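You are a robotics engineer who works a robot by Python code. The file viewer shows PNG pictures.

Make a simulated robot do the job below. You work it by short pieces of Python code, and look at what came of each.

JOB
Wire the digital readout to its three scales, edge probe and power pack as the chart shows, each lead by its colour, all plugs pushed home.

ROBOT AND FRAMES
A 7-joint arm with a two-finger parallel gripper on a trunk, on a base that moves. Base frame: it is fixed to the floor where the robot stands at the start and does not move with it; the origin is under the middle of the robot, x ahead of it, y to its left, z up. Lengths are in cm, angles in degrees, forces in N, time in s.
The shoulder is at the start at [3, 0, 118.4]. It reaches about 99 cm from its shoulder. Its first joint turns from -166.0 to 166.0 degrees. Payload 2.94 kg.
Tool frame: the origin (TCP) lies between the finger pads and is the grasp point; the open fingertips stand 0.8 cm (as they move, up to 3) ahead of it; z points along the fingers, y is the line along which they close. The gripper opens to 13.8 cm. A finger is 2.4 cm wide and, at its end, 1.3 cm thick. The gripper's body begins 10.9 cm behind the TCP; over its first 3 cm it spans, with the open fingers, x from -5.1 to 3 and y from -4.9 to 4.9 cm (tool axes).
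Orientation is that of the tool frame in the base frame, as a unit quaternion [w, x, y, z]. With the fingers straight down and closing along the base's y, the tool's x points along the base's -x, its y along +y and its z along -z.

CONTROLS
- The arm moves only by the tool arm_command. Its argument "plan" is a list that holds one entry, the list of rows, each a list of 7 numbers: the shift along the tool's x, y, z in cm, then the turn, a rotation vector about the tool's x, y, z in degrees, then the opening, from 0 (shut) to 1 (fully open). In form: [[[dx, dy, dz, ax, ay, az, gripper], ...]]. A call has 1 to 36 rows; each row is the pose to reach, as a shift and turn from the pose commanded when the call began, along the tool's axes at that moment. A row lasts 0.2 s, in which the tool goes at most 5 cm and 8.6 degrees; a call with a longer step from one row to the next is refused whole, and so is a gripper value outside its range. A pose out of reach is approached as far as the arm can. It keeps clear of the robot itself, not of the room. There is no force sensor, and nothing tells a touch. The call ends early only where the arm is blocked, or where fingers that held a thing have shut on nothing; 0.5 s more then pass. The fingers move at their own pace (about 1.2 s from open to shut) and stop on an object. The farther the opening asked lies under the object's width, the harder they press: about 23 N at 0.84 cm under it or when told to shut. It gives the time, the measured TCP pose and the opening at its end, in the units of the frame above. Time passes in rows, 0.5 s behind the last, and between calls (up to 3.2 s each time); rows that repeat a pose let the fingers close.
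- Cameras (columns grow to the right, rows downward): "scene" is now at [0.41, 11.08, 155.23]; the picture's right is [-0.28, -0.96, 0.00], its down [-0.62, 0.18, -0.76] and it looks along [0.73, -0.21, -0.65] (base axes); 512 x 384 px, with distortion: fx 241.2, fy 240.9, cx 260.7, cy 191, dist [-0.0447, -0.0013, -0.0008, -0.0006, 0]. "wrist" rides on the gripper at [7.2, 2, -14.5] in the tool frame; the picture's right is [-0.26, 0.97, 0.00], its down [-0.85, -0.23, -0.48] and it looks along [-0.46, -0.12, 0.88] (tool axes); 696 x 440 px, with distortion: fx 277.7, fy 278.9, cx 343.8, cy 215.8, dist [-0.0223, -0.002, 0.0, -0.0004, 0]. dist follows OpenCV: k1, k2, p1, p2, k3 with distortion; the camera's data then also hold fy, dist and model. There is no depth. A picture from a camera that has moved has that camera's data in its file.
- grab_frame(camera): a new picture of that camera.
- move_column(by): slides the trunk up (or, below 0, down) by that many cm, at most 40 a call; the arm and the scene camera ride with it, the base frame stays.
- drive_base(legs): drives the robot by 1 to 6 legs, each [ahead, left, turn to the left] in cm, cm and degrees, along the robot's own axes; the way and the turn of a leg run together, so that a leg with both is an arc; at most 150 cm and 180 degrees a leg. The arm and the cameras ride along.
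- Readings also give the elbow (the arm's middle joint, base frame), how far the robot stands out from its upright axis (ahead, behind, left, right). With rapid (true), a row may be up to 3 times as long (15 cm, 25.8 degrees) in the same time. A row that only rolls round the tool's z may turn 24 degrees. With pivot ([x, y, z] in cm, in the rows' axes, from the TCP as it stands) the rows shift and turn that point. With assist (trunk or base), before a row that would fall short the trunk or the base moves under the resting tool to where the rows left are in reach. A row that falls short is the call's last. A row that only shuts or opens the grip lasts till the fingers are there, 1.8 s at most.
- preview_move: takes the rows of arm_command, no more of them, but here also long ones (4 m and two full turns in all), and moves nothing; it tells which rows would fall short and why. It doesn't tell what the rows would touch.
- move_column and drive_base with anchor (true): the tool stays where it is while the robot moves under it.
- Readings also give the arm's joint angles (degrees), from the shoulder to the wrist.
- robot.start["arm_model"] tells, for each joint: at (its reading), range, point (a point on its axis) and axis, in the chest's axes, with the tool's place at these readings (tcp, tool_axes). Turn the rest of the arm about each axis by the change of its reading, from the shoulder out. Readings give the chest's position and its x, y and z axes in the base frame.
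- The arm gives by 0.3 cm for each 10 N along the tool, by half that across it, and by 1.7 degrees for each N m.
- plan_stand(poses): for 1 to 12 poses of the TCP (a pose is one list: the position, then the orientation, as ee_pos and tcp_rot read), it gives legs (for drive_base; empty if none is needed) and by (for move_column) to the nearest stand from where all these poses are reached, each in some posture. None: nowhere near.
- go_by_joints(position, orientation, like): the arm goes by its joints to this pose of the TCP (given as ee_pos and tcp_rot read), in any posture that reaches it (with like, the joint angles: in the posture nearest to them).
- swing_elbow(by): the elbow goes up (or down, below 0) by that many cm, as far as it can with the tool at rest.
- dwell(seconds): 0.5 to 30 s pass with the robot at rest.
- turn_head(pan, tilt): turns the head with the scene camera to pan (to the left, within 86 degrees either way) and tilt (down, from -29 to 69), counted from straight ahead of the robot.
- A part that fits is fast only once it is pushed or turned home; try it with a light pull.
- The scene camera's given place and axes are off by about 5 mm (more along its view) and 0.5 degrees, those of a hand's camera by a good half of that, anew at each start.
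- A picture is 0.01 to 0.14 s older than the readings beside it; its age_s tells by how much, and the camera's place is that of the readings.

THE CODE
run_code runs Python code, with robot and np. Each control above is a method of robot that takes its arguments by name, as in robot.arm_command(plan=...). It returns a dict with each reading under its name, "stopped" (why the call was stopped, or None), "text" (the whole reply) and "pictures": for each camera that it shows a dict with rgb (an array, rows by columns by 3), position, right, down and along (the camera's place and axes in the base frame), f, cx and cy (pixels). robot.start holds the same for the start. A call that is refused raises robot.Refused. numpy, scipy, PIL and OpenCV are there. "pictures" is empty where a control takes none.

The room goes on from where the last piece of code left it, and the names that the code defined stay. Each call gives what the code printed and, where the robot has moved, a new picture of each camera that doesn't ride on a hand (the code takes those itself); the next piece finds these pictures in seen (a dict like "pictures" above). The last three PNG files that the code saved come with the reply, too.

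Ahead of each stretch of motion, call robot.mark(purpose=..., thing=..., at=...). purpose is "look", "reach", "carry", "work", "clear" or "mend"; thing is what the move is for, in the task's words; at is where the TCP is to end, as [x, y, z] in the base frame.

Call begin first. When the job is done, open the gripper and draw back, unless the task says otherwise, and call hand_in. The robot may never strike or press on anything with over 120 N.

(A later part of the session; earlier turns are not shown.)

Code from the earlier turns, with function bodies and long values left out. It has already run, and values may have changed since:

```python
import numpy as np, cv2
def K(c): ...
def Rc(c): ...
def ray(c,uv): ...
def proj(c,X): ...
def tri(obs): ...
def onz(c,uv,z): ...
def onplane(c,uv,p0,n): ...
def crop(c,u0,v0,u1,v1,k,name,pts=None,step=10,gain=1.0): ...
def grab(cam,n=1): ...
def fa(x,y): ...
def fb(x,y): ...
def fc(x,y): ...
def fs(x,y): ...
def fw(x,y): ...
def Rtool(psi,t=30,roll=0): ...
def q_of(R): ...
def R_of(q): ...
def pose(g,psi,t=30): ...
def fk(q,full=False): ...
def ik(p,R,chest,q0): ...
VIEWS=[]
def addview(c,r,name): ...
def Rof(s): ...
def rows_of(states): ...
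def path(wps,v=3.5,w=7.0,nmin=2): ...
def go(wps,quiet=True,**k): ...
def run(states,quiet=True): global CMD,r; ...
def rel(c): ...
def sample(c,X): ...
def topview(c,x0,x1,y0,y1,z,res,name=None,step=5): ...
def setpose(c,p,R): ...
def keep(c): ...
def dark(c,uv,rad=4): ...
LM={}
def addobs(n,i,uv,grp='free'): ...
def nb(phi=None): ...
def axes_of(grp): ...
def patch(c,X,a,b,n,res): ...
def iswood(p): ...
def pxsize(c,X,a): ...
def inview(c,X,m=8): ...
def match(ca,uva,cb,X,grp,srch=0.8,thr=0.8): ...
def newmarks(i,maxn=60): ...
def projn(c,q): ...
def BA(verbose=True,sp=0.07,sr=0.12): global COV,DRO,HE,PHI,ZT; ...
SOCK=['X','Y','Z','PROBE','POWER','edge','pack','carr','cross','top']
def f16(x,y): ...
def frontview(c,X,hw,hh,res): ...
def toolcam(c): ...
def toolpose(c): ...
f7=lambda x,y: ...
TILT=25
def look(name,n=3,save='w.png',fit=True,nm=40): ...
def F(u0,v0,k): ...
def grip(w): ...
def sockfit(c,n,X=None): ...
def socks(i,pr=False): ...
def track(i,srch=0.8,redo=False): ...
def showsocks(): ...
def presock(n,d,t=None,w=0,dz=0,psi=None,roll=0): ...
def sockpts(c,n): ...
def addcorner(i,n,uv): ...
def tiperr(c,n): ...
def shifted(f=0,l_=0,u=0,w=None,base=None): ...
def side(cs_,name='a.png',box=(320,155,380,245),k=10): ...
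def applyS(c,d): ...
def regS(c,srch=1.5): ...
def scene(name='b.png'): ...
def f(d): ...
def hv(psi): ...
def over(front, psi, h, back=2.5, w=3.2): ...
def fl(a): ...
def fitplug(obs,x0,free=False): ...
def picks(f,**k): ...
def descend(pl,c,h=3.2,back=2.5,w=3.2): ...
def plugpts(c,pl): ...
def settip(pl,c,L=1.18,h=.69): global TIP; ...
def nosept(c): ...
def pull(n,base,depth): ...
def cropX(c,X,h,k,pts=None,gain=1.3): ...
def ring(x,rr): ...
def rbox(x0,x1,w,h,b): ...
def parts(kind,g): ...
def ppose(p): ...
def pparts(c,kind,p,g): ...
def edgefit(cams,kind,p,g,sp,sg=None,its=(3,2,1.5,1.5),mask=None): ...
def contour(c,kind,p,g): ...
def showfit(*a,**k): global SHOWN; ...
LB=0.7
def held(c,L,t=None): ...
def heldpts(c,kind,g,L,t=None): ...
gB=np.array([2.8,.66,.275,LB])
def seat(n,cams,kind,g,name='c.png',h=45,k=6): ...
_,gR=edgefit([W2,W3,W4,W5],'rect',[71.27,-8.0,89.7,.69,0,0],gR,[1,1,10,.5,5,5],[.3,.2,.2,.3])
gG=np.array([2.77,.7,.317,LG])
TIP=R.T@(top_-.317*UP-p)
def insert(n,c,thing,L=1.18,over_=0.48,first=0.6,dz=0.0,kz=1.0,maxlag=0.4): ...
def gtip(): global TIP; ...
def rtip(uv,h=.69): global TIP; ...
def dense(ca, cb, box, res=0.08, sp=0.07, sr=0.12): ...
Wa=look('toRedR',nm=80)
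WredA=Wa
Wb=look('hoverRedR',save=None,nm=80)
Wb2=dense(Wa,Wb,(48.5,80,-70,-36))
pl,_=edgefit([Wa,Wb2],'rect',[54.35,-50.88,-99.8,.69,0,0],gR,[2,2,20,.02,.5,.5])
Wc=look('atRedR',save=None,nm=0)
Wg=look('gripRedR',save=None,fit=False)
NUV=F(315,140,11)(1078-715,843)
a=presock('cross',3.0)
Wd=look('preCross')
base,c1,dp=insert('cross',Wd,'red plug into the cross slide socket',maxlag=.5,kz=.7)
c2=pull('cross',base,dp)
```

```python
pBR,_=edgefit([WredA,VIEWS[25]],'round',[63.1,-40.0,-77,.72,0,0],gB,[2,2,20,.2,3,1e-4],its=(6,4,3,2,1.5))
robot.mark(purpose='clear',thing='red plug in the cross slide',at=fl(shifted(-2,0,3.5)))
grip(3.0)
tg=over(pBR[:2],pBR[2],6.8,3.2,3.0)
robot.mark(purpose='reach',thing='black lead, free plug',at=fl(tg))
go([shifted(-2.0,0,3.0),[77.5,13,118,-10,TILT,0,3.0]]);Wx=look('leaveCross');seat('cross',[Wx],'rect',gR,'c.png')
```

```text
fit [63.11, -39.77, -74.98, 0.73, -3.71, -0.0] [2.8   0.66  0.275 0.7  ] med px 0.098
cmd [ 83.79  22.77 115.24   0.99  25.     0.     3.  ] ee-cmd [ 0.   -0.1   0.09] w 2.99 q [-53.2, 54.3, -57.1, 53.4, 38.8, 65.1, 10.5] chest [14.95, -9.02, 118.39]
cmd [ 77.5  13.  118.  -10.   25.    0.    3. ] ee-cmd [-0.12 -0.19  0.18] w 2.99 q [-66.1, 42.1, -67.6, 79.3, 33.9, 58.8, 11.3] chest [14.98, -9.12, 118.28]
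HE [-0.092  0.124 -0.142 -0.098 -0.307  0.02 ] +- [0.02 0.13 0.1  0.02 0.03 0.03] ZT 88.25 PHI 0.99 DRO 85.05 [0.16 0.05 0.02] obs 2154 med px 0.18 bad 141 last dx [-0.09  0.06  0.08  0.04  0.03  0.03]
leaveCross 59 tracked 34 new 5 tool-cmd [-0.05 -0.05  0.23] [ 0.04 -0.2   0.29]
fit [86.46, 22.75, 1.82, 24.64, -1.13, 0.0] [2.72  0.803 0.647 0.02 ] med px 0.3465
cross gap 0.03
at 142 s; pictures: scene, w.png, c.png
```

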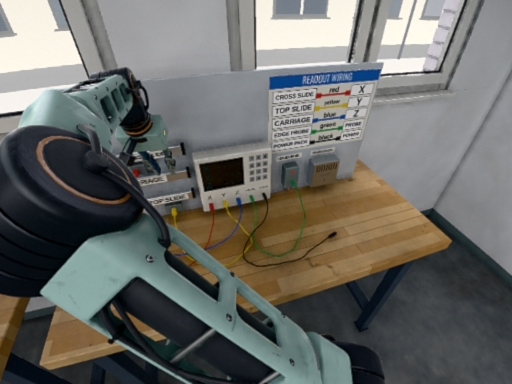

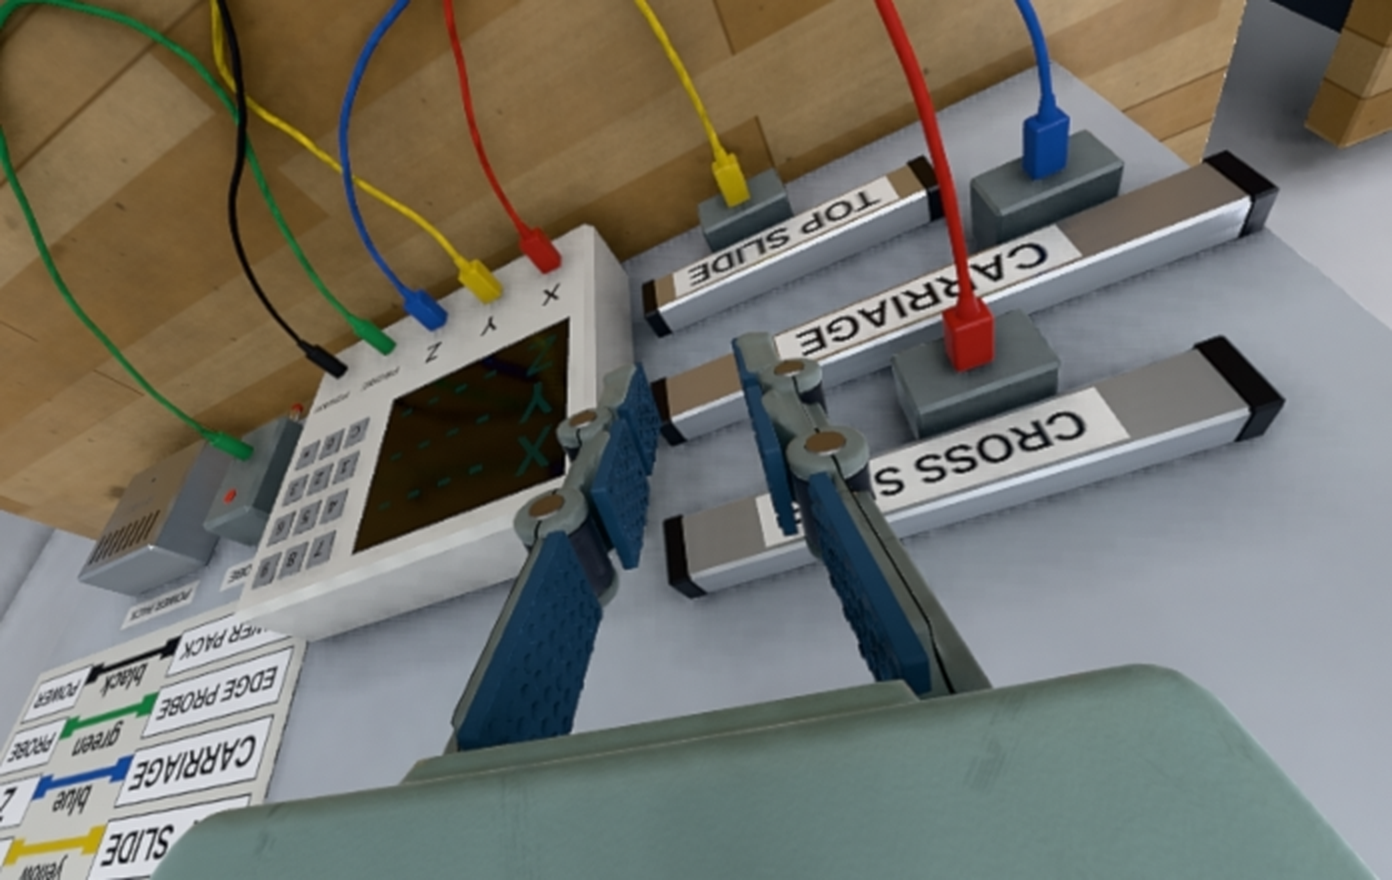

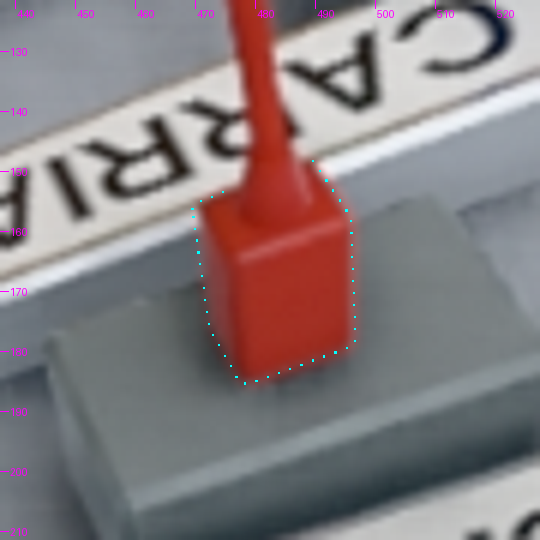

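```python
go([[73,-10,112,-32,TILT,0,3.0],[65.5,-30,101.5,-63,TILT,0,3.0],tg]);Wb=look('hoverBR')
edgefit([Wb],'round',pBR,gB,[2,2,20,.05,2,1e-4]);
pBR,_=edgefit([WredA,VIEWS[25],Wb],'round',pBR,gB,[2,2,20,.5,10,1e-4]);showfit([WredA,VIEWS[25],Wb],'round',pBR,gB,'a.png')
```

```text
cmd [ 62.28 -36.68  95.03 -74.98  25.     0.     3.  ] ee-cmd [-0.2   0.06  0.22] w 2.99 q [-24.4, 51.6, -60.9, 113.7, 53.0, 28.5, 11.0] chest [14.91, -9.1, 118.43]
HE [-0.091  0.129 -0.142 -0.098 -0.309  0.02 ] +- [0.02 0.13 0.1  0.02 0.03 0.03] ZT 88.26 PHI 0.99 DRO 85.05 [0.16 0.05 0.02] obs 2198 med px 0.18 bad 146 last dx [-0.02 -0.1  -0.08  0.01  0.06  0.02]
hoverBR 60 tracked 38 new 5 tool-cmd [-0.01  0.01  0.14] [-0.02  0.11 -0.07]
fit [63.1, -39.75, -71.8, 0.72, -3.43, -0.0] [2.8   0.66  0.275 0.7  ] med px 0.10149999999999999
fit [63.09, -39.73, -74.82, 0.76, -3.46, -0.0] [2.8   0.66  0.275 0.7  ] med px 0.1925
at 146 s; pictures: scene, w.png, a.png
```

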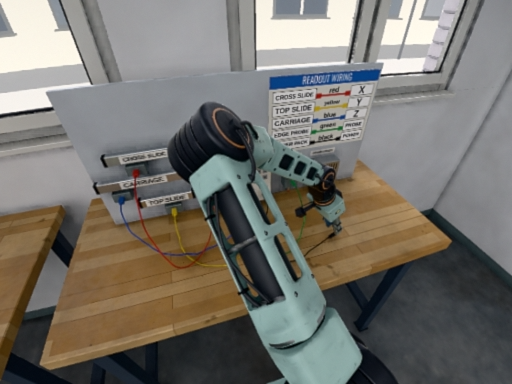

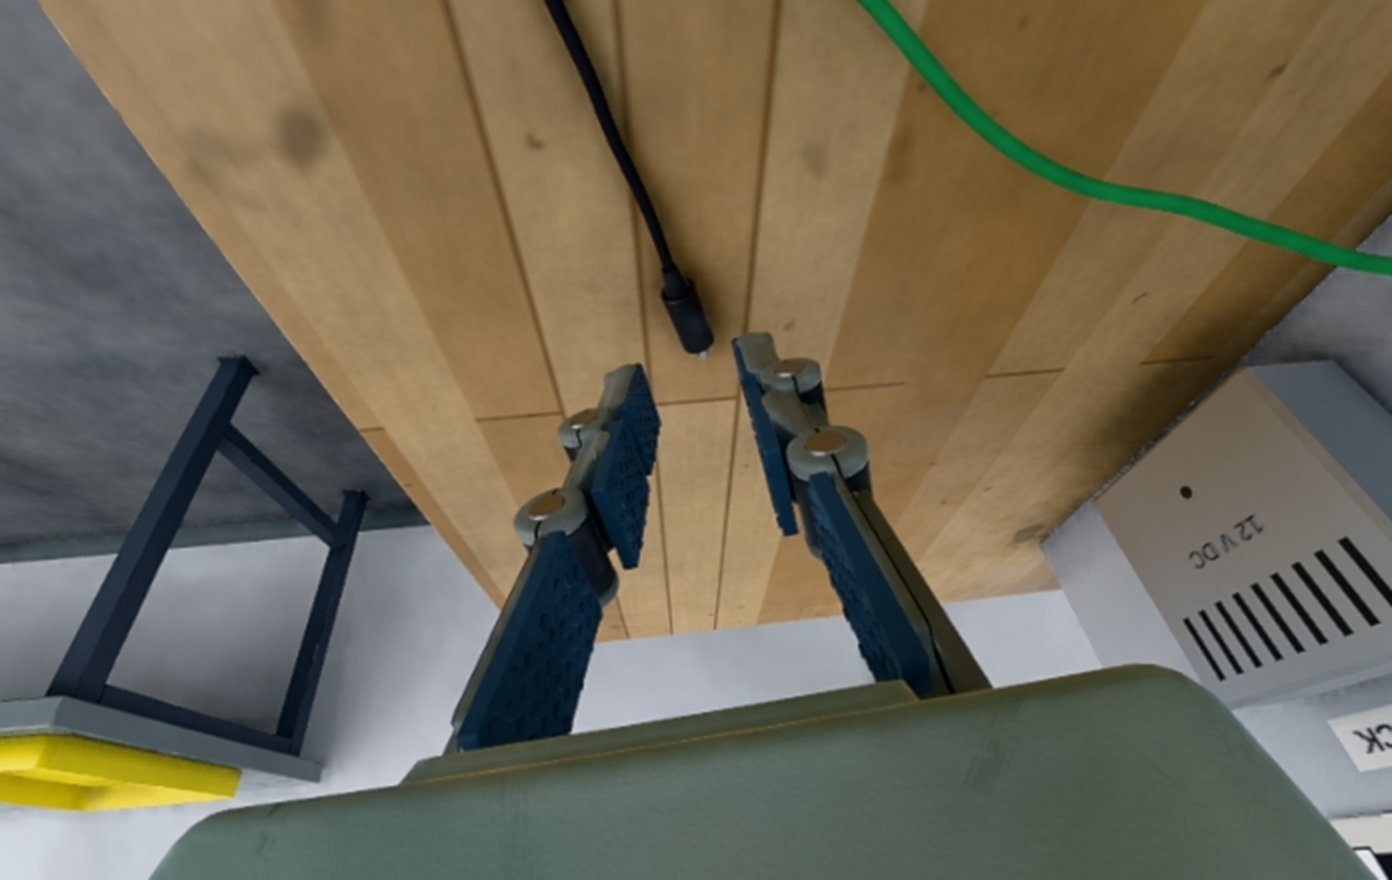

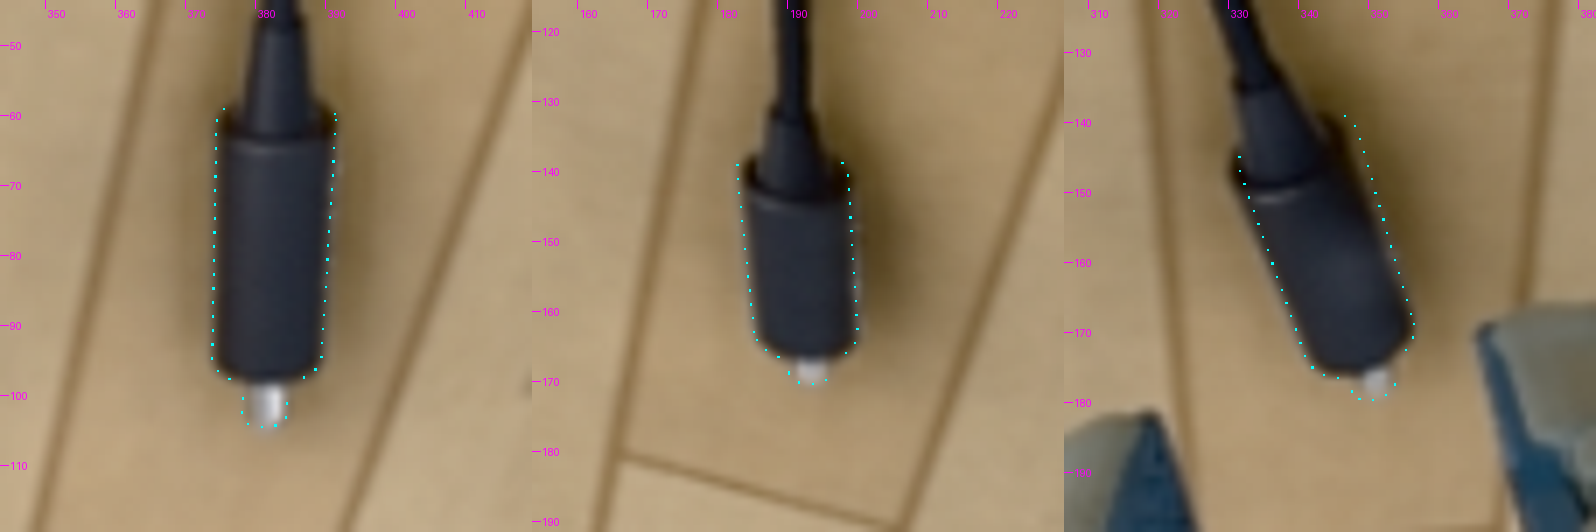

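```python
pBR=np.array([63.09,-39.72,-71.8,.76,-3,0])
descend(pBR,Wb,h=2.96,back=2.45,w=3.0);Wc=look('atBR',save=None,nm=0)
edgefit([Wb,Wc],'round',pBR,gB,[2,2,20,.5,10,1e-4]);
pl,_=edgefit([Wc],'round',pBR,gB,[2,2,20,.01,3,1e-4])
grip(0);Wg=look('gripBR',save=None,fit=False)
side([Wc,Wg],'a.png',box=(320,150,375,225),k=13)
```

```text
cmd [ 62.34 -37.4   91.08 -71.8   25.     0.     3.  ] ee-cmd [-0.16  0.    0.09] w 2.99 q [-18.5, 52.8, -53.3, 113.7, 58.4, 22.3, 3.1] chest [14.91, -9.03, 118.31]
HE [-0.094  0.134 -0.146 -0.099 -0.306  0.018] +- [0.02 0.13 0.1  0.02 0.03 0.03] ZT 88.26 PHI 0.99 DRO 85.05 [0.16 0.05 0.02] obs 2240 med px 0.18 bad 150 last dx [-0.09  0.05  0.07 -0.08  0.04 -0.06]
atBR 61 tracked 37 new 0 tool-cmd [0.01 0.07 0.11] [-0.11  0.29 -0.4 ]
fit [63.11, -39.75, -71.78, 0.71, -2.19, -0.0] [2.8   0.66  0.275 0.7  ] med px 0.0945
fit [63.1, -39.68, -71.81, 0.76, -1.65, -0.0] [2.8   0.66  0.275 0.7  ] med px 0.091
cmd [ 62.34 -37.4   91.08 -71.8   25.     0.     0.  ] ee-cmd [-0.16 -0.02  0.07] w 1.42 q [-18.2, 52.5, -52.9, 113.9, 58.5, 21.9, 2.4] chest [14.92, -9.04, 118.31]
at 148 s; pictures: scene, a.png
```

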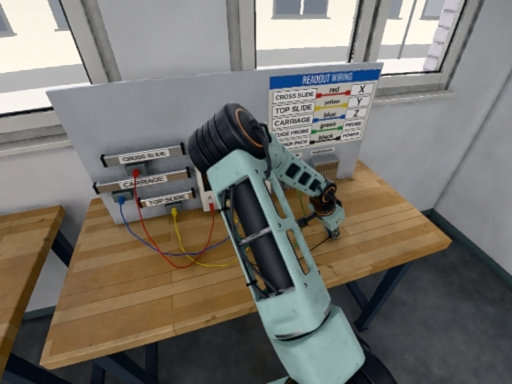

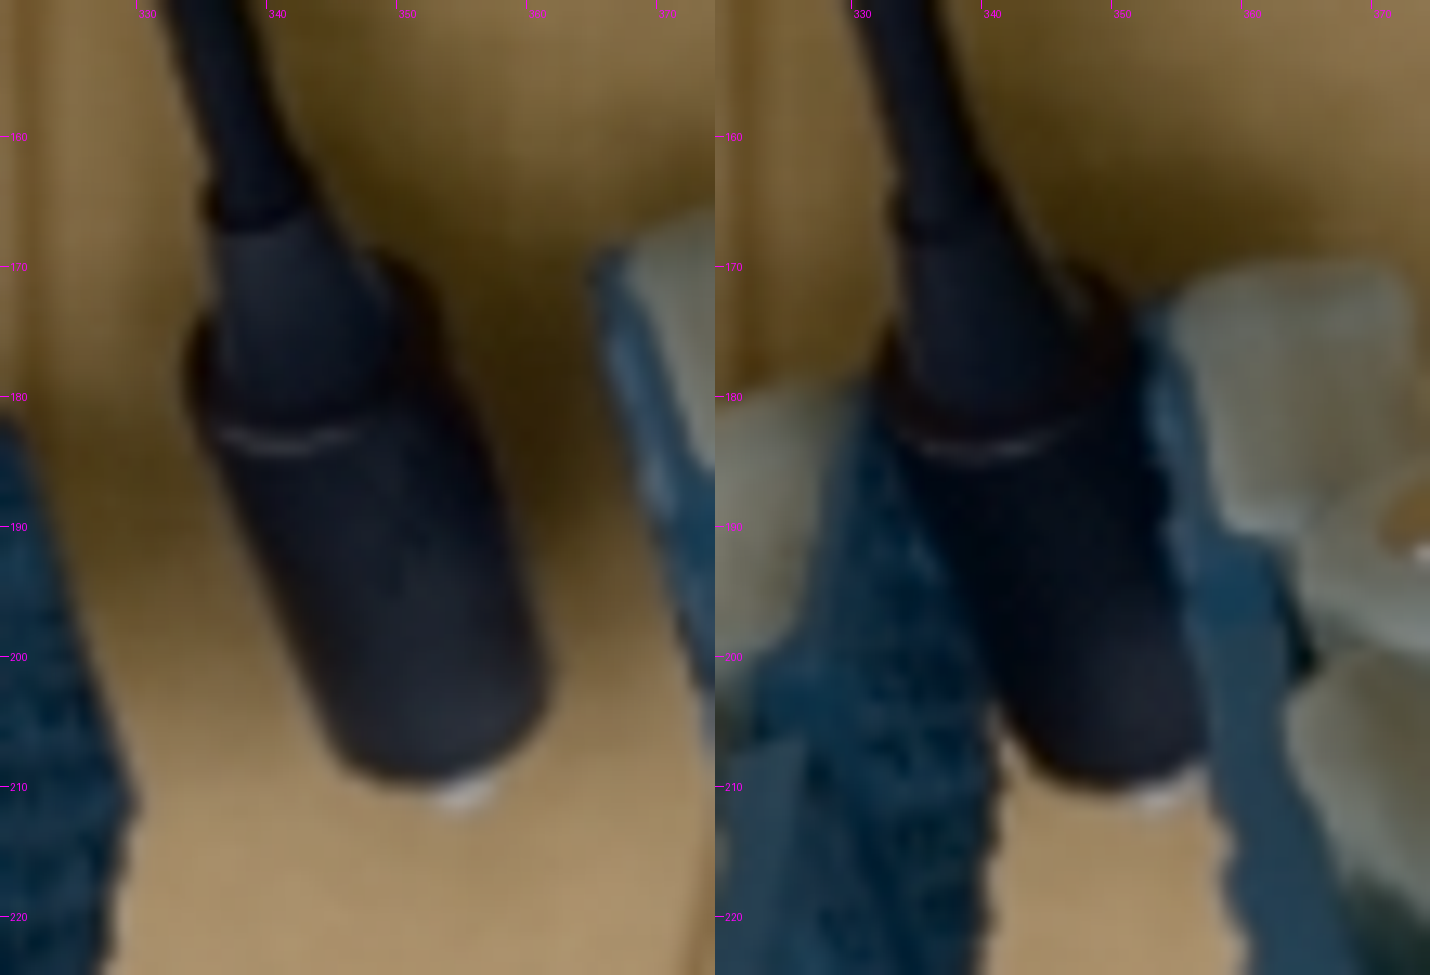

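```python
settip(pl,Wc,LB,.78);TIP[1]=-0.11
robot.mark(purpose='carry',thing='black lead to the power pack',at=fl(presock('pack',-LB,23.5)))
a=presock('pack',3.0,23.5,dz=.6);a[1]+=.3;a[3]=-1.5
go([[62.8,-37.5,97,-67,TILT,0,0],[68,-40.5,104,-38,TILT,0,0],[75.5,-45,101,-11,24,0,0],a,presock('pack',1.0,23.5)])
Wd=look('prePack');print(tiperr(Wd,'pack').round(3),list(LM['pack']['obs']))
crop(Wd,320,160,380,240,14,'a.png',pts=np.r_[sockpts(Wd,'pack'),heldpts(Wd,'round',gB,LB,23.5)],gain=1.4);S=scene()
```

```text
TIP [-1.965  0.021  3.285]
cmd [ 82.99 -46.75  96.36   0.99  23.5    0.     0.  ] ee-cmd [0.08 0.02 0.09] w 1.42 q [22.3, 63.2, -28.8, 55.0, 49.4, 53.4, -59.1] chest [14.83, -9.06, 118.42]
HE [-0.094  0.116 -0.133 -0.096 -0.301  0.012] +- [0.02 0.13 0.1  0.02 0.03 0.03] ZT 88.24 PHI 1.00 DRO 85.05 [0.16 0.05 0.02] obs 2272 med px 0.18 bad 151 last dx [-0.04  0.05 -0.07  0.03  0.11  0.03]
prePack 62 tracked 31 new 3 tool-cmd [-0.09  0.1   0.05] [-0.15  0.01 -0.34]
[ 1.041 -0.003  0.056] [0, 1, 2, 14, 15, 22, 23, 24, 25, 26, 27, 28, 29, 30, 34, 35, 36, 37, 38, 39, 53, 60, 61]
at 151 s; pictures: scene, w.png, a.png, b.png
```

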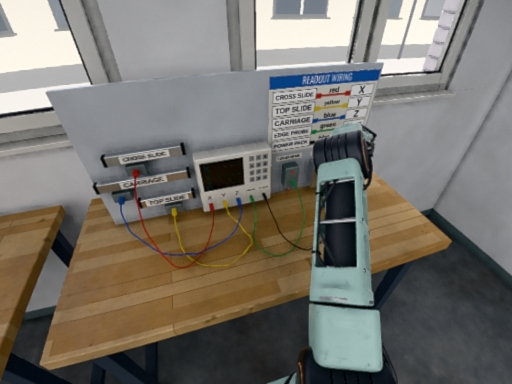

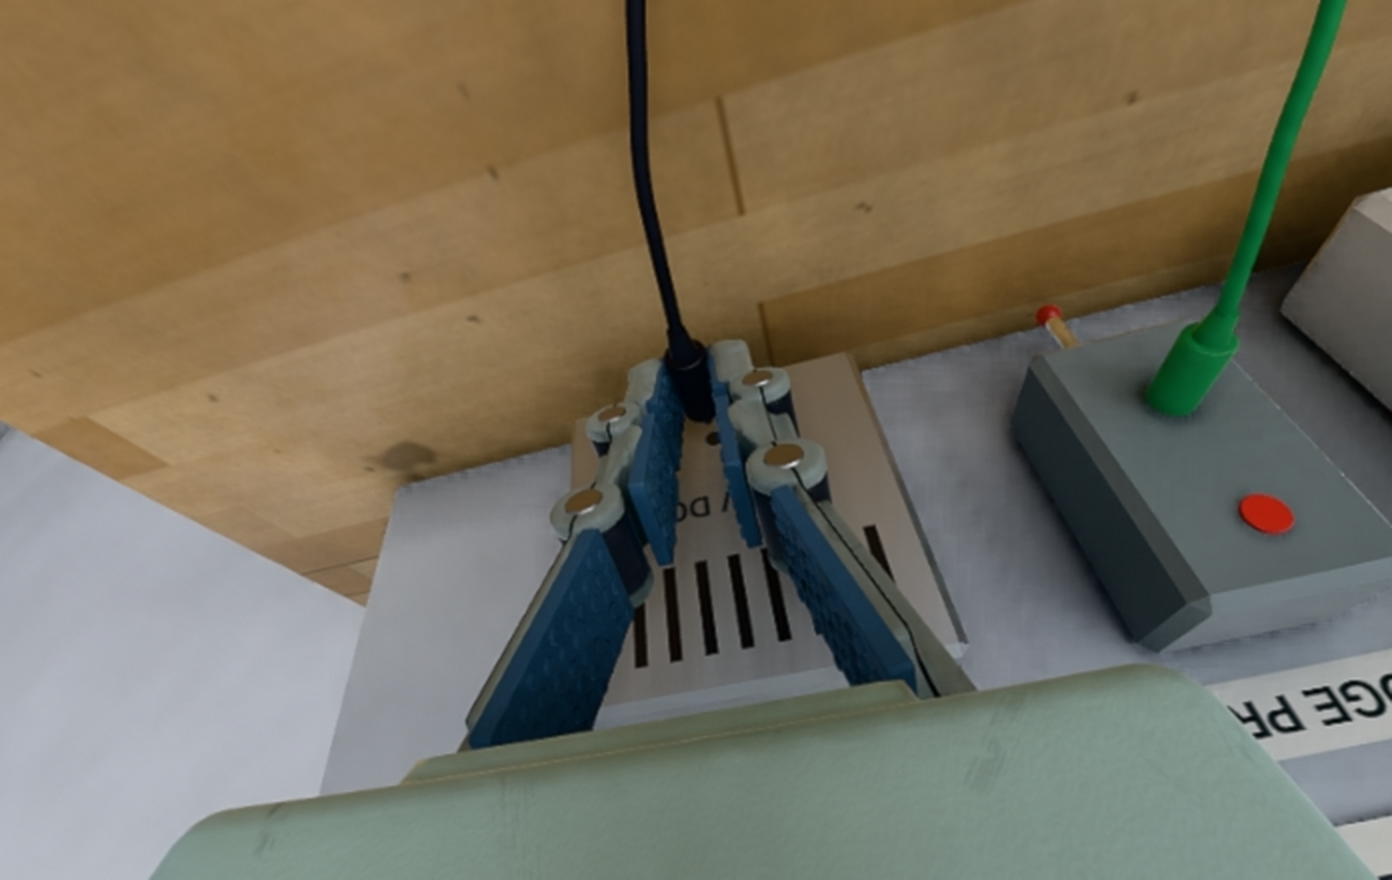

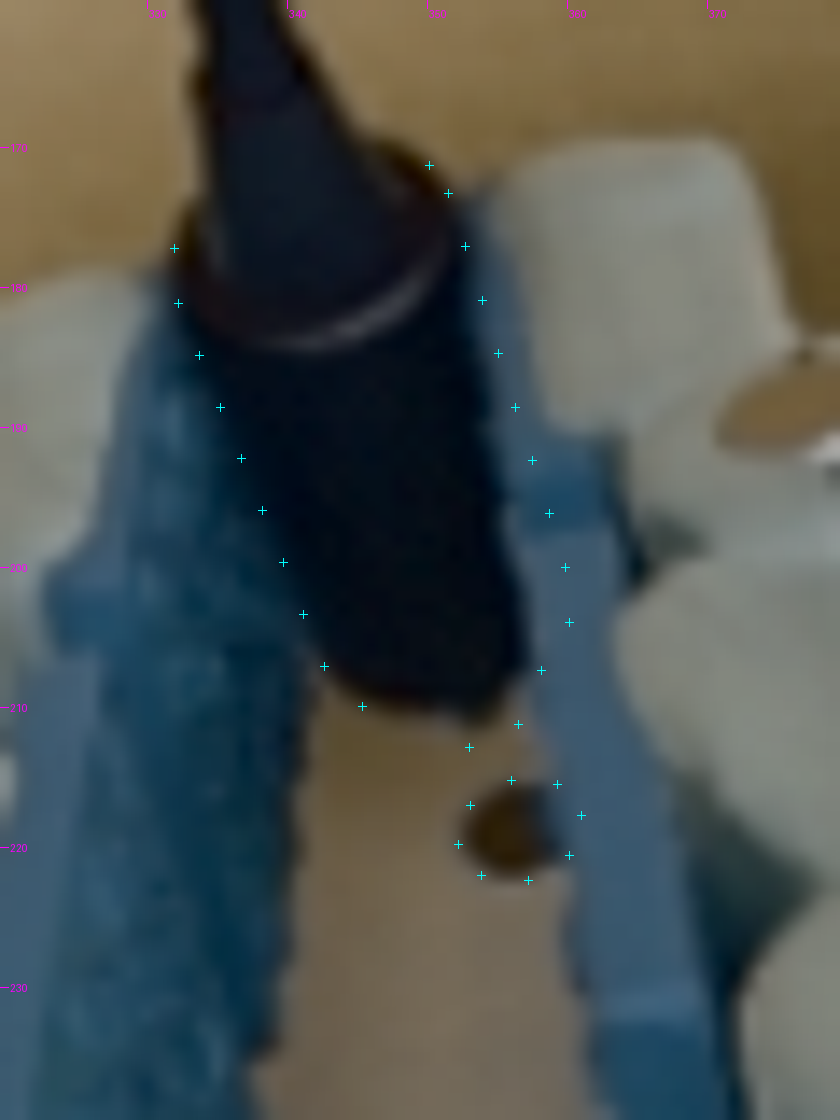

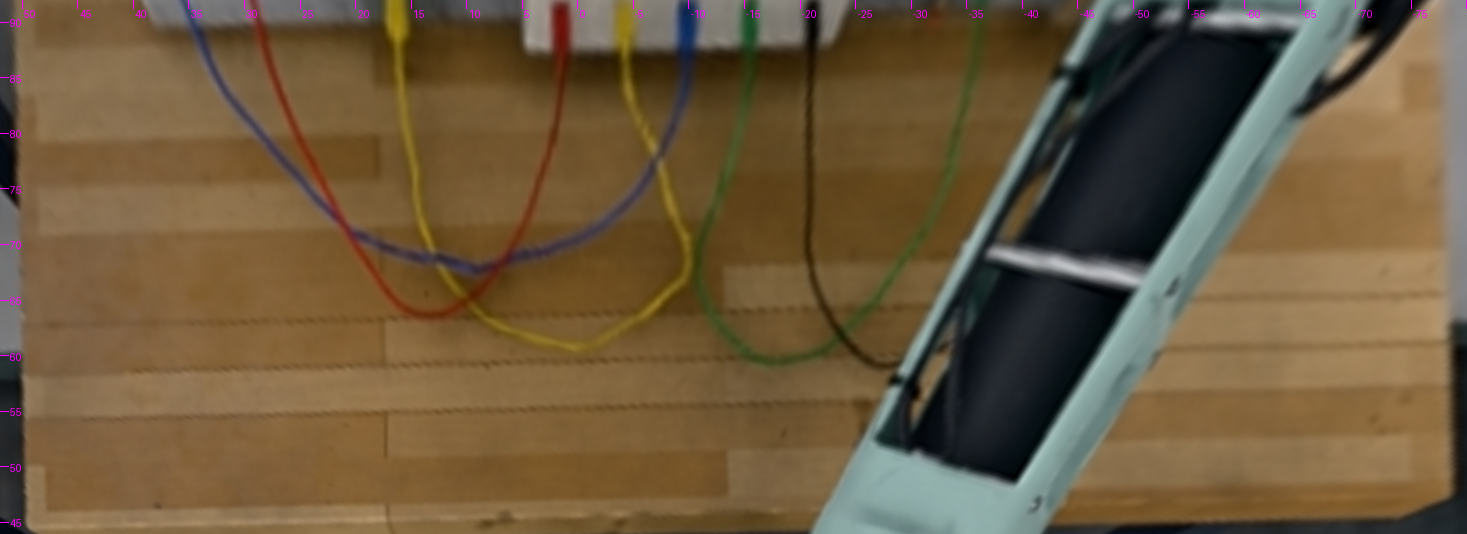

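```python
base,c1,dp=insert('pack',Wd,'black plug into the power pack',L=LB,first=.5,kz=.4,maxlag=.55)
side([Wd,c1]);assert dp>.6
c2=pull('pack',base,dp);side([Wd,c1,c2],k=8)
```

```text
err [ 1.041 -0.003  0.056]
cmd [ 84.53 -46.73  96.4    0.99  23.5    0.     0.  ] ee-cmd [-0.31  0.07  0.1 ] w 1.42 q [22.6, 65.8, -29.3, 49.4, 48.5, 55.7, -55.9] chest [14.75, -9.0, 118.39]
lag 0.39
slip px [0 0] 0.95
cmd [ 85.21 -46.72  96.36   0.99  23.5    0.     0.  ] ee-cmd [-0.49  0.07  0.13] w 1.42 q [22.8, 67.2, -29.6, 46.4, 48.0, 57.0, -54.2] chest [14.72, -8.99, 118.39]
HE [-0.094  0.098 -0.12  -0.095 -0.297  0.005] +- [0.02 0.12 0.1  0.02 0.03 0.02] ZT 88.22 PHI 1.01 DRO 85.06 [0.16 0.05 0.02] obs 2303 med px 0.18 bad 155 last dx [-0.07  0.07 -0.03 -0.04  0.08 -0.06]
homepack 63 tracked 29 new 0 tool-cmd [-0.53  0.09  0.11] [-0.07  0.71 -0.28]
home [-0.7   -0.012  0.004] lag 0.57
cmd [ 84.61 -46.73  96.43   0.99  23.5    0.     0.  ] ee-cmd [0.09 0.09 0.02] w 1.42 q [22.6, 66.0, -29.1, 48.7, 48.4, 55.4, -55.5] chest [14.98, -9.05, 118.36]
HE [-0.094  0.099 -0.12  -0.095 -0.299  0.005] +- [0.02 0.12 0.1  0.02 0.03 0.02] ZT 88.22 PHI 1.01 DRO 85.06 [0.16 0.05 0.02] obs 2332 med px 0.18 bad 160 last dx [ 0.01  0.02  0.01 -0.04  0.02 -0.04]
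pullpack 64 tracked 29 new 0 tool-cmd [0.05 0.12 0.01] [-0.21 -0.01 -0.36]
pull [-0.711 -0.012  0.005]
at 154 s; pictures: scene, a.png
```

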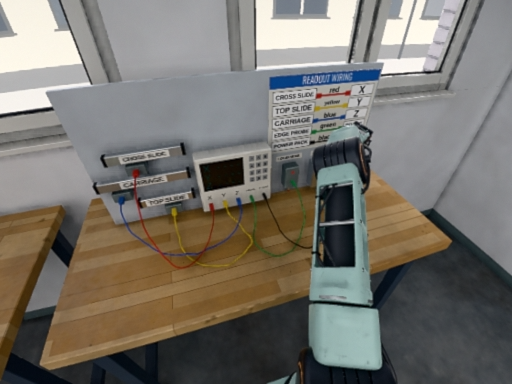

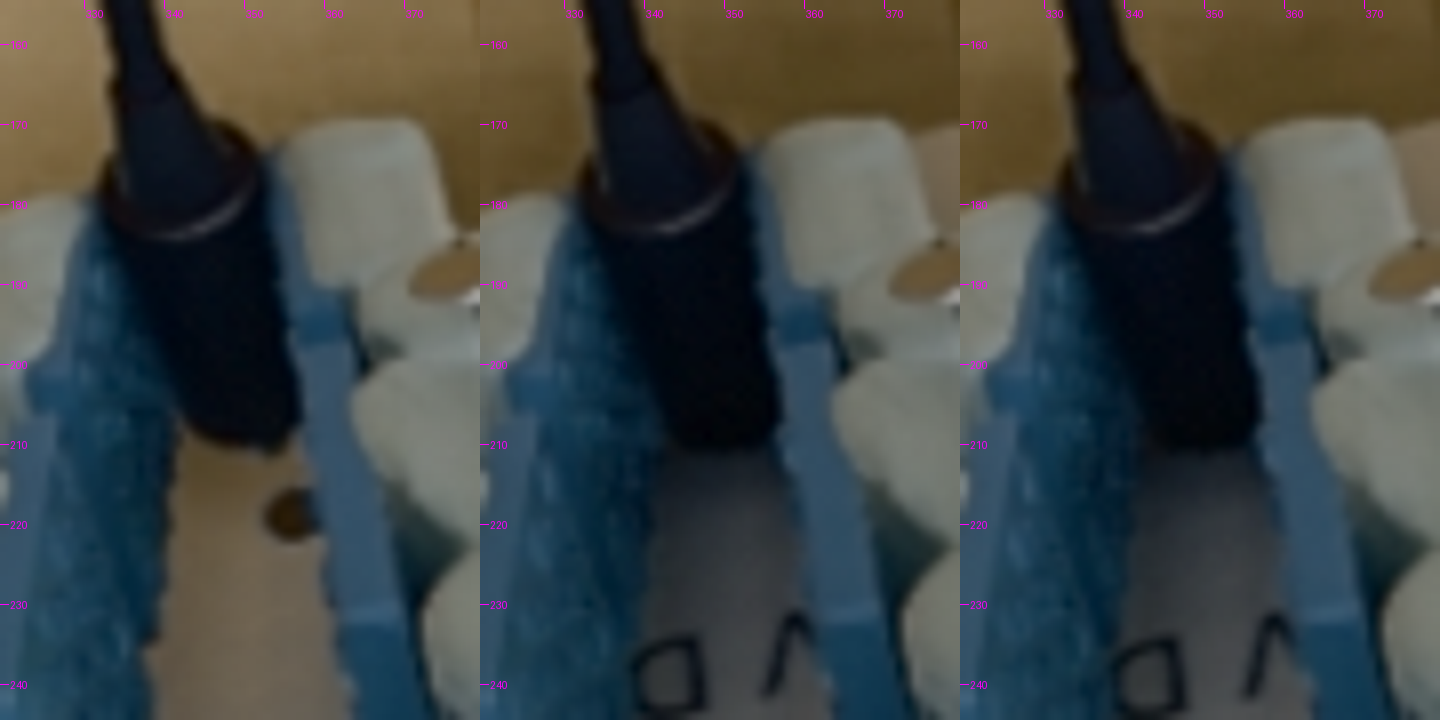

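```python
robot.mark(purpose='clear',thing='black plug in the power pack',at=[66,-42,110])
grip(4.0)
go([shifted(-2.0,0,3.3,w=5),[66,-42,110,10,TILT,0,13.8]]);We=look('end',nm=0)
for n,k,g in (('edge','round',gG),('POWER','round',gB),('PROBE','round',gG),('Z','rect',gR),('Y','rect',gR),('pack','round',gB)):
    try: seat(n,[We],k,g,'c.png',25,12)
    except Exception as e: print(n,'not in view')
S=grab('scene',4);crop(S,80,60,400,290,5,'a.png',step=1000);
```

```text
cmd [ 84.61 -46.73  96.43   0.99  23.5    0.     4.  ] ee-cmd [-0.04 -0.    0.23] w 3.99 q [22.9, 66.1, -29.0, 48.5, 48.4, 55.7, -56.1] chest [14.99, -9.02, 118.35]
cmd [ 66.  -42.  110.   10.   25.    0.   13.8] ee-cmd [-0.06 -0.08  0.23] w 13.72 q [19.9, 29.0, -32.1, 94.2, 45.4, 54.9, -81.9] chest [15.0, -9.02, 118.34]
HE [-0.095  0.096 -0.119 -0.096 -0.3    0.008] +- [0.02 0.12 0.1  0.02 0.03 0.02] ZT 88.21 PHI 1.01 DRO 85.06 [0.16 0.05 0.02] obs 2399 med px 0.18 bad 164 last dx [ 0.02  0.01  0.06  0.04  0.02 -0.09]
end 65 tracked 66 new 0 tool-cmd [-0.1   0.03  0.09] [ 0.05 -0.07 -0.25]
fit [87.19, -31.74, 1.24, 8.49, -0.0, -0.0] [2.77  0.7   0.317 0.02 ] med px 0.21
edge gap 0.055
fit [85.44, -19.16, 1.29, 6.23, -0.25, 0.0] [2.8   0.66  0.275 0.02 ] med px 0.175
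POWER gap -0.035
fit [85.14, -13.98, 1.15, 6.21, -0.18, 0.0] [2.77  0.7   0.317 0.02 ] med px 0.16449999999999998
PROBE gap 0.192
fit [85.19, -8.78, 1.3, 6.19, -0.37, -0.0] [2.72  0.803 0.647 0.02 ] med px 0.196
Z gap 0.03
fit [85.13, -3.59, 1.21, 6.19, -0.29, -0.0] [2.72  0.803 0.647 0.02 ] med px 0.11199999999999999
Y gap -0.012
fit [86.99, -46.72, 0.5, 6.0, -0.08, -0.0] [2.8   0.66  0.275 0.02 ] med px 0.098
pack gap 0.073
at 157 s; pictures: scene, w.png, c.png, a.png
```

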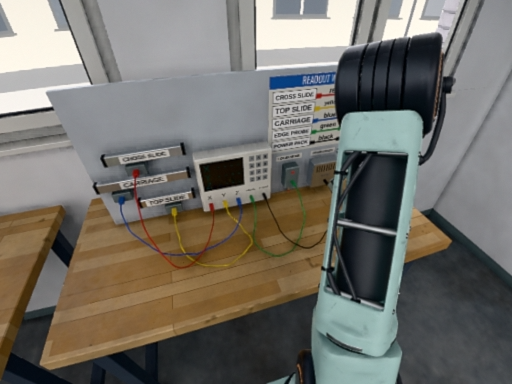

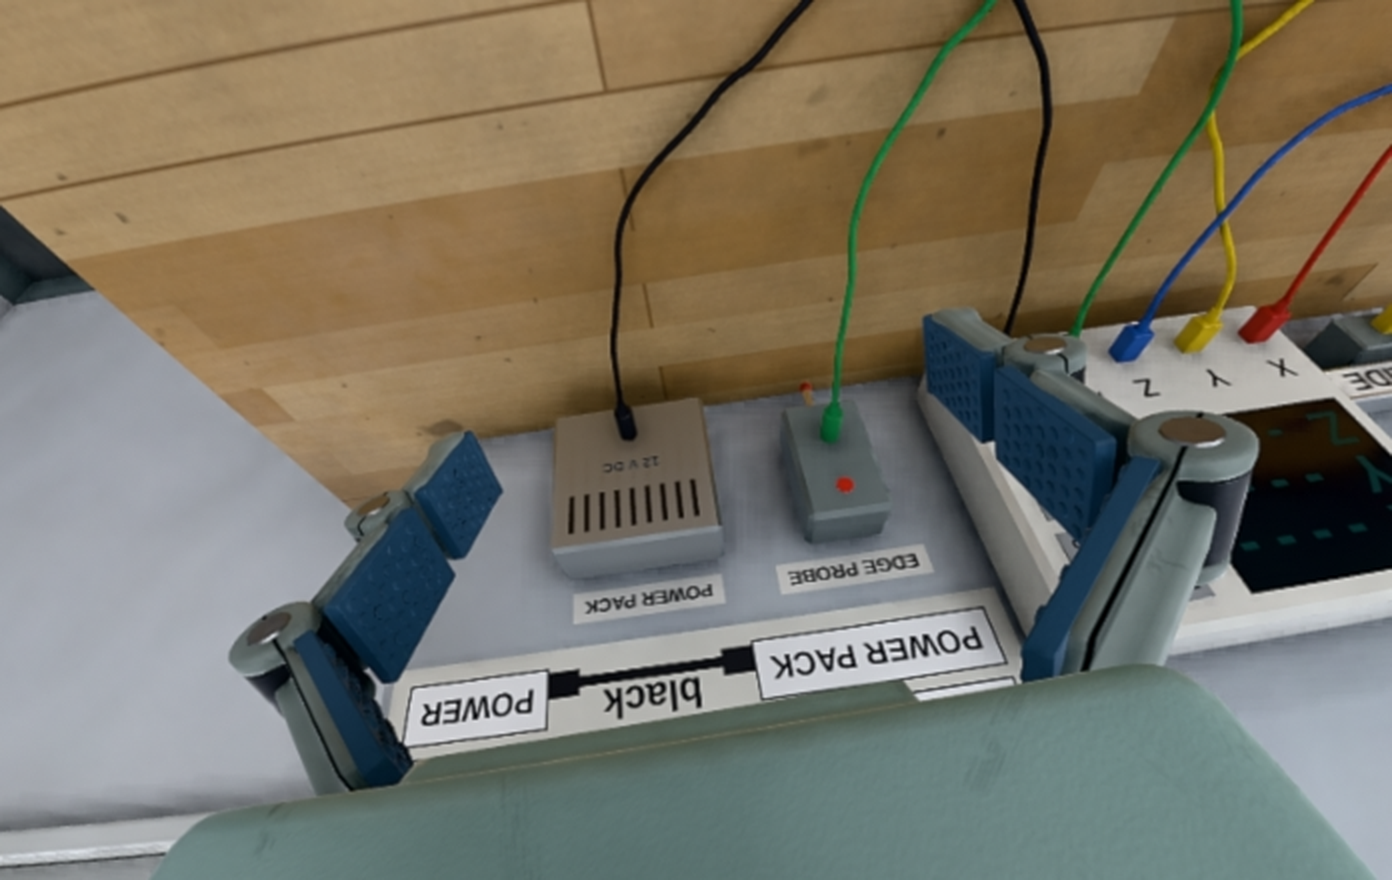

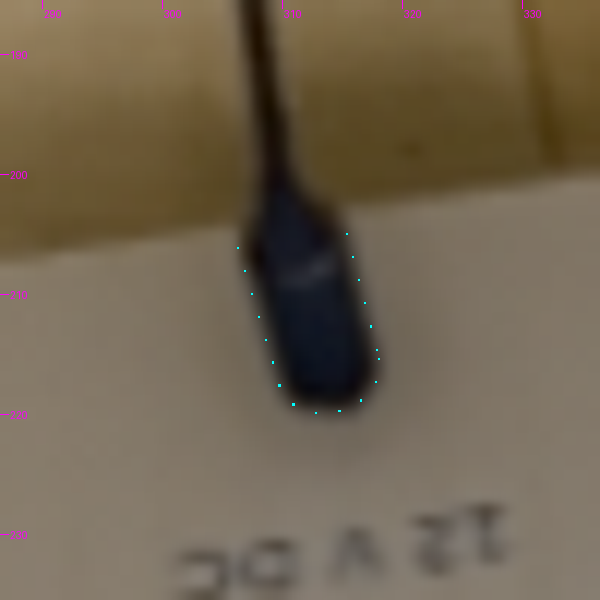

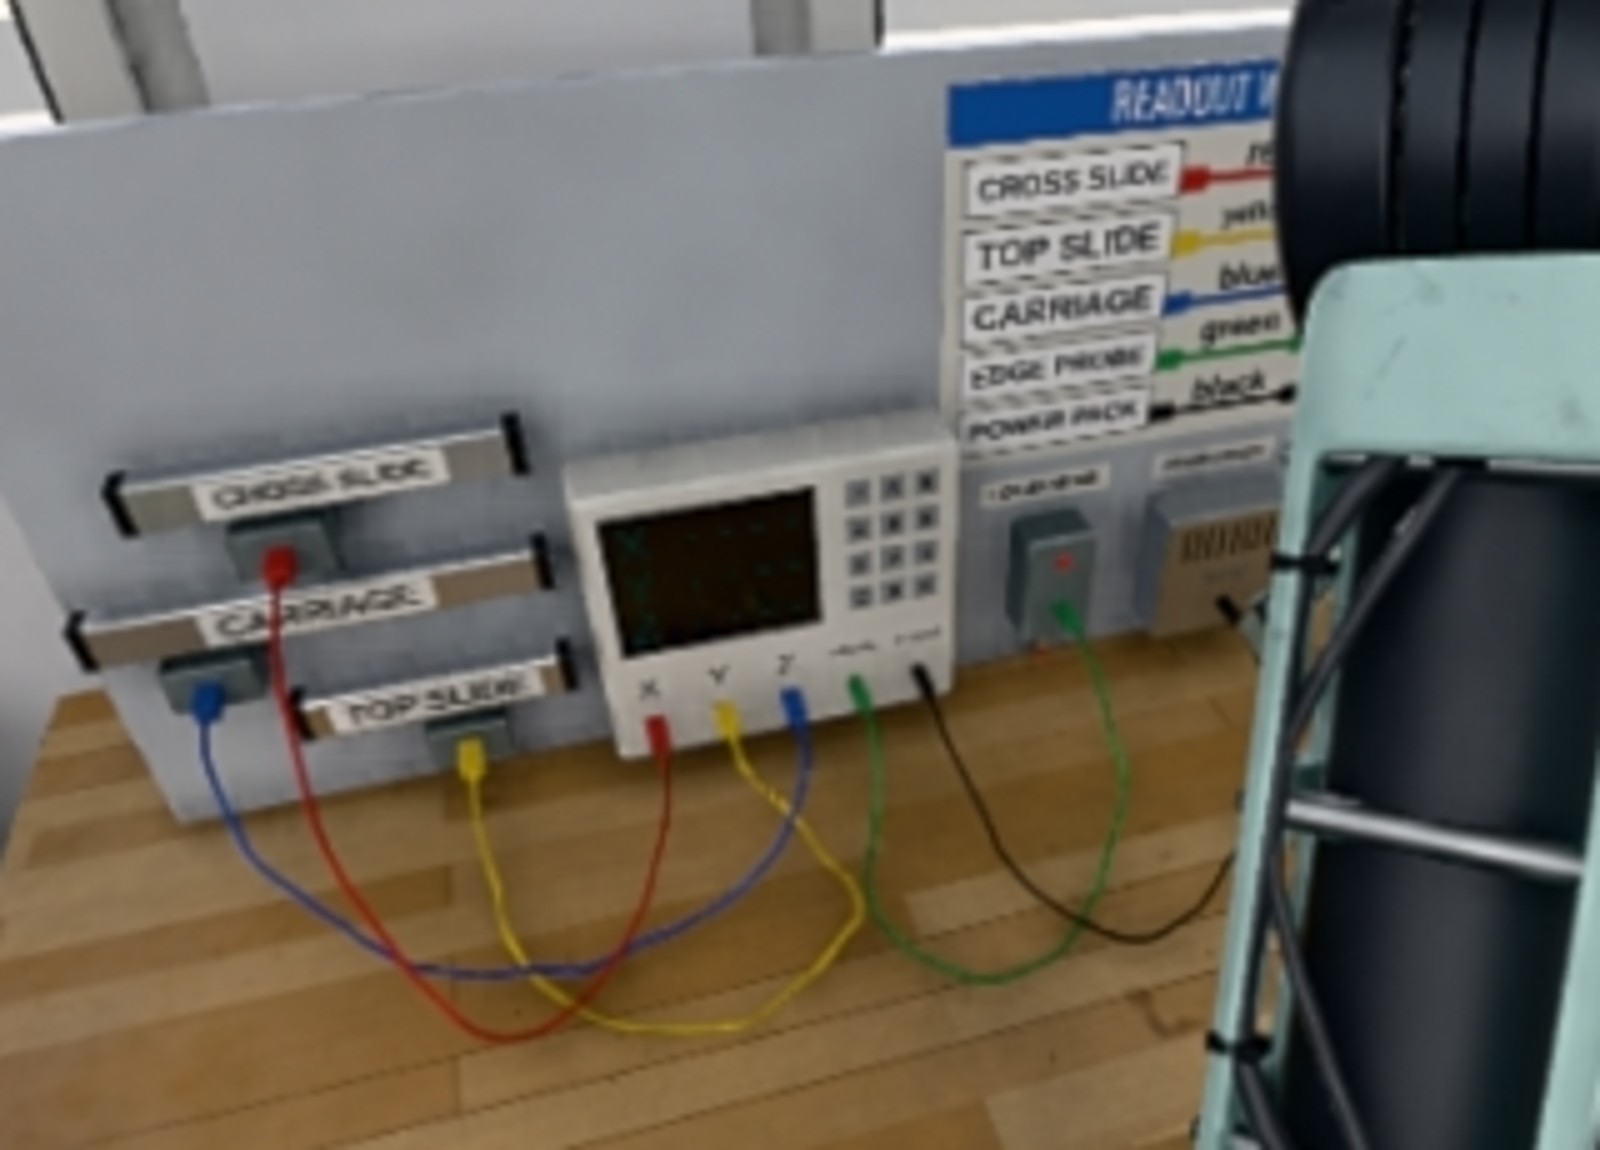

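```python
for n,g in (('PROBE',gG),('POWER',gB)):
    seat(n,[VIEWS[50],Wx],'round',g,'c.png',25,10)
pts_=[]
for n in SOCK: pts_+=list(proj(S,[LM[n]['X'],LM[n]['X']-2.75*nb()[0]]))
crop(S,195,175,335,220,10,'a.png',pts=pts_,step=1000);
```

```text
fit [85.4, -13.97, 0.89, 6.18, -0.83, 0.0] [2.77  0.7   0.317 0.02 ] med px 0.217
PROBE gap -0.069
fit [85.44, -19.14, 0.58, 6.2, -1.32, 0.0] [2.8   0.66  0.275 0.02 ] med px 0.105
POWER gap -0.033
at 157 s; pictures: c.png, a.png
```

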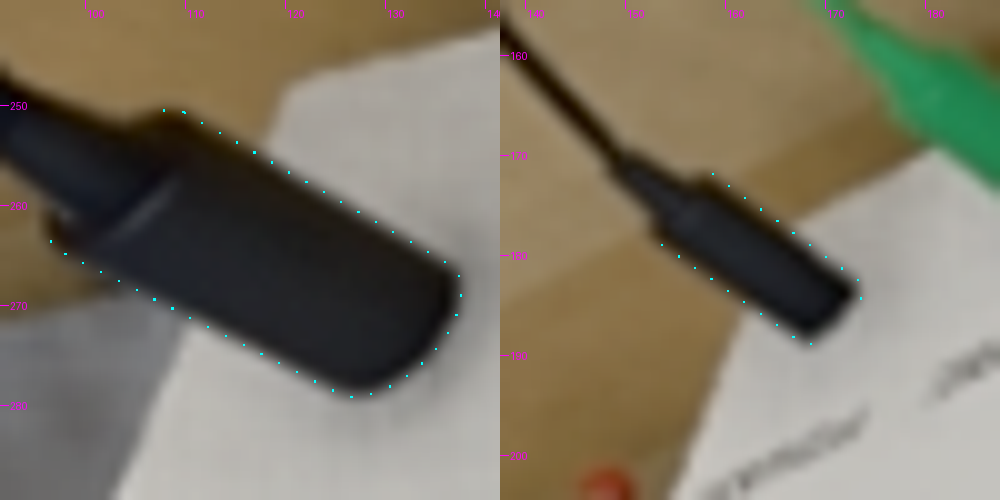

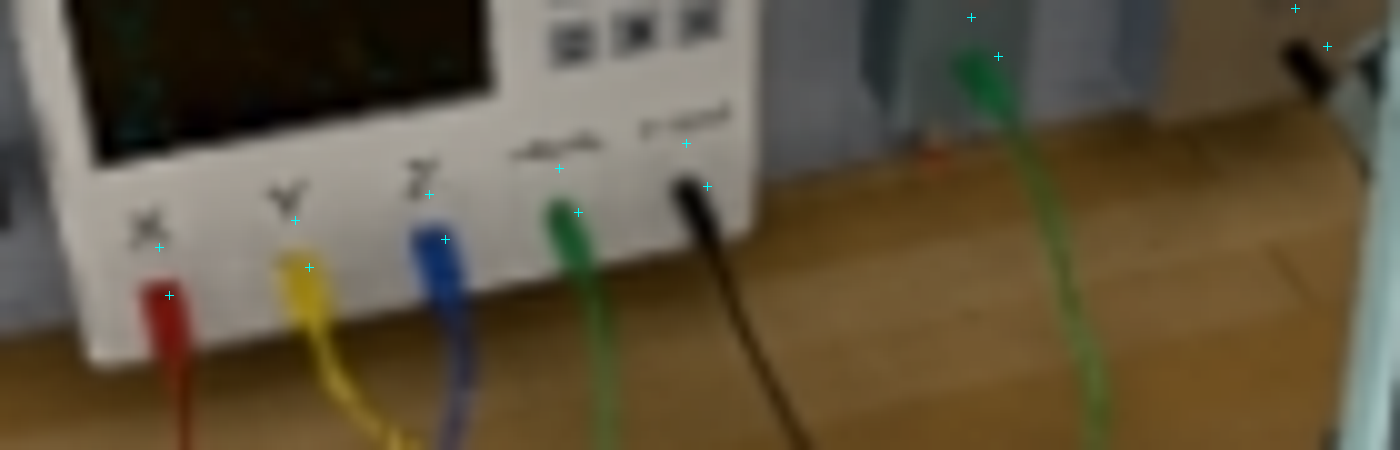

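Request:
hand_in()

```text
Handed in.
```

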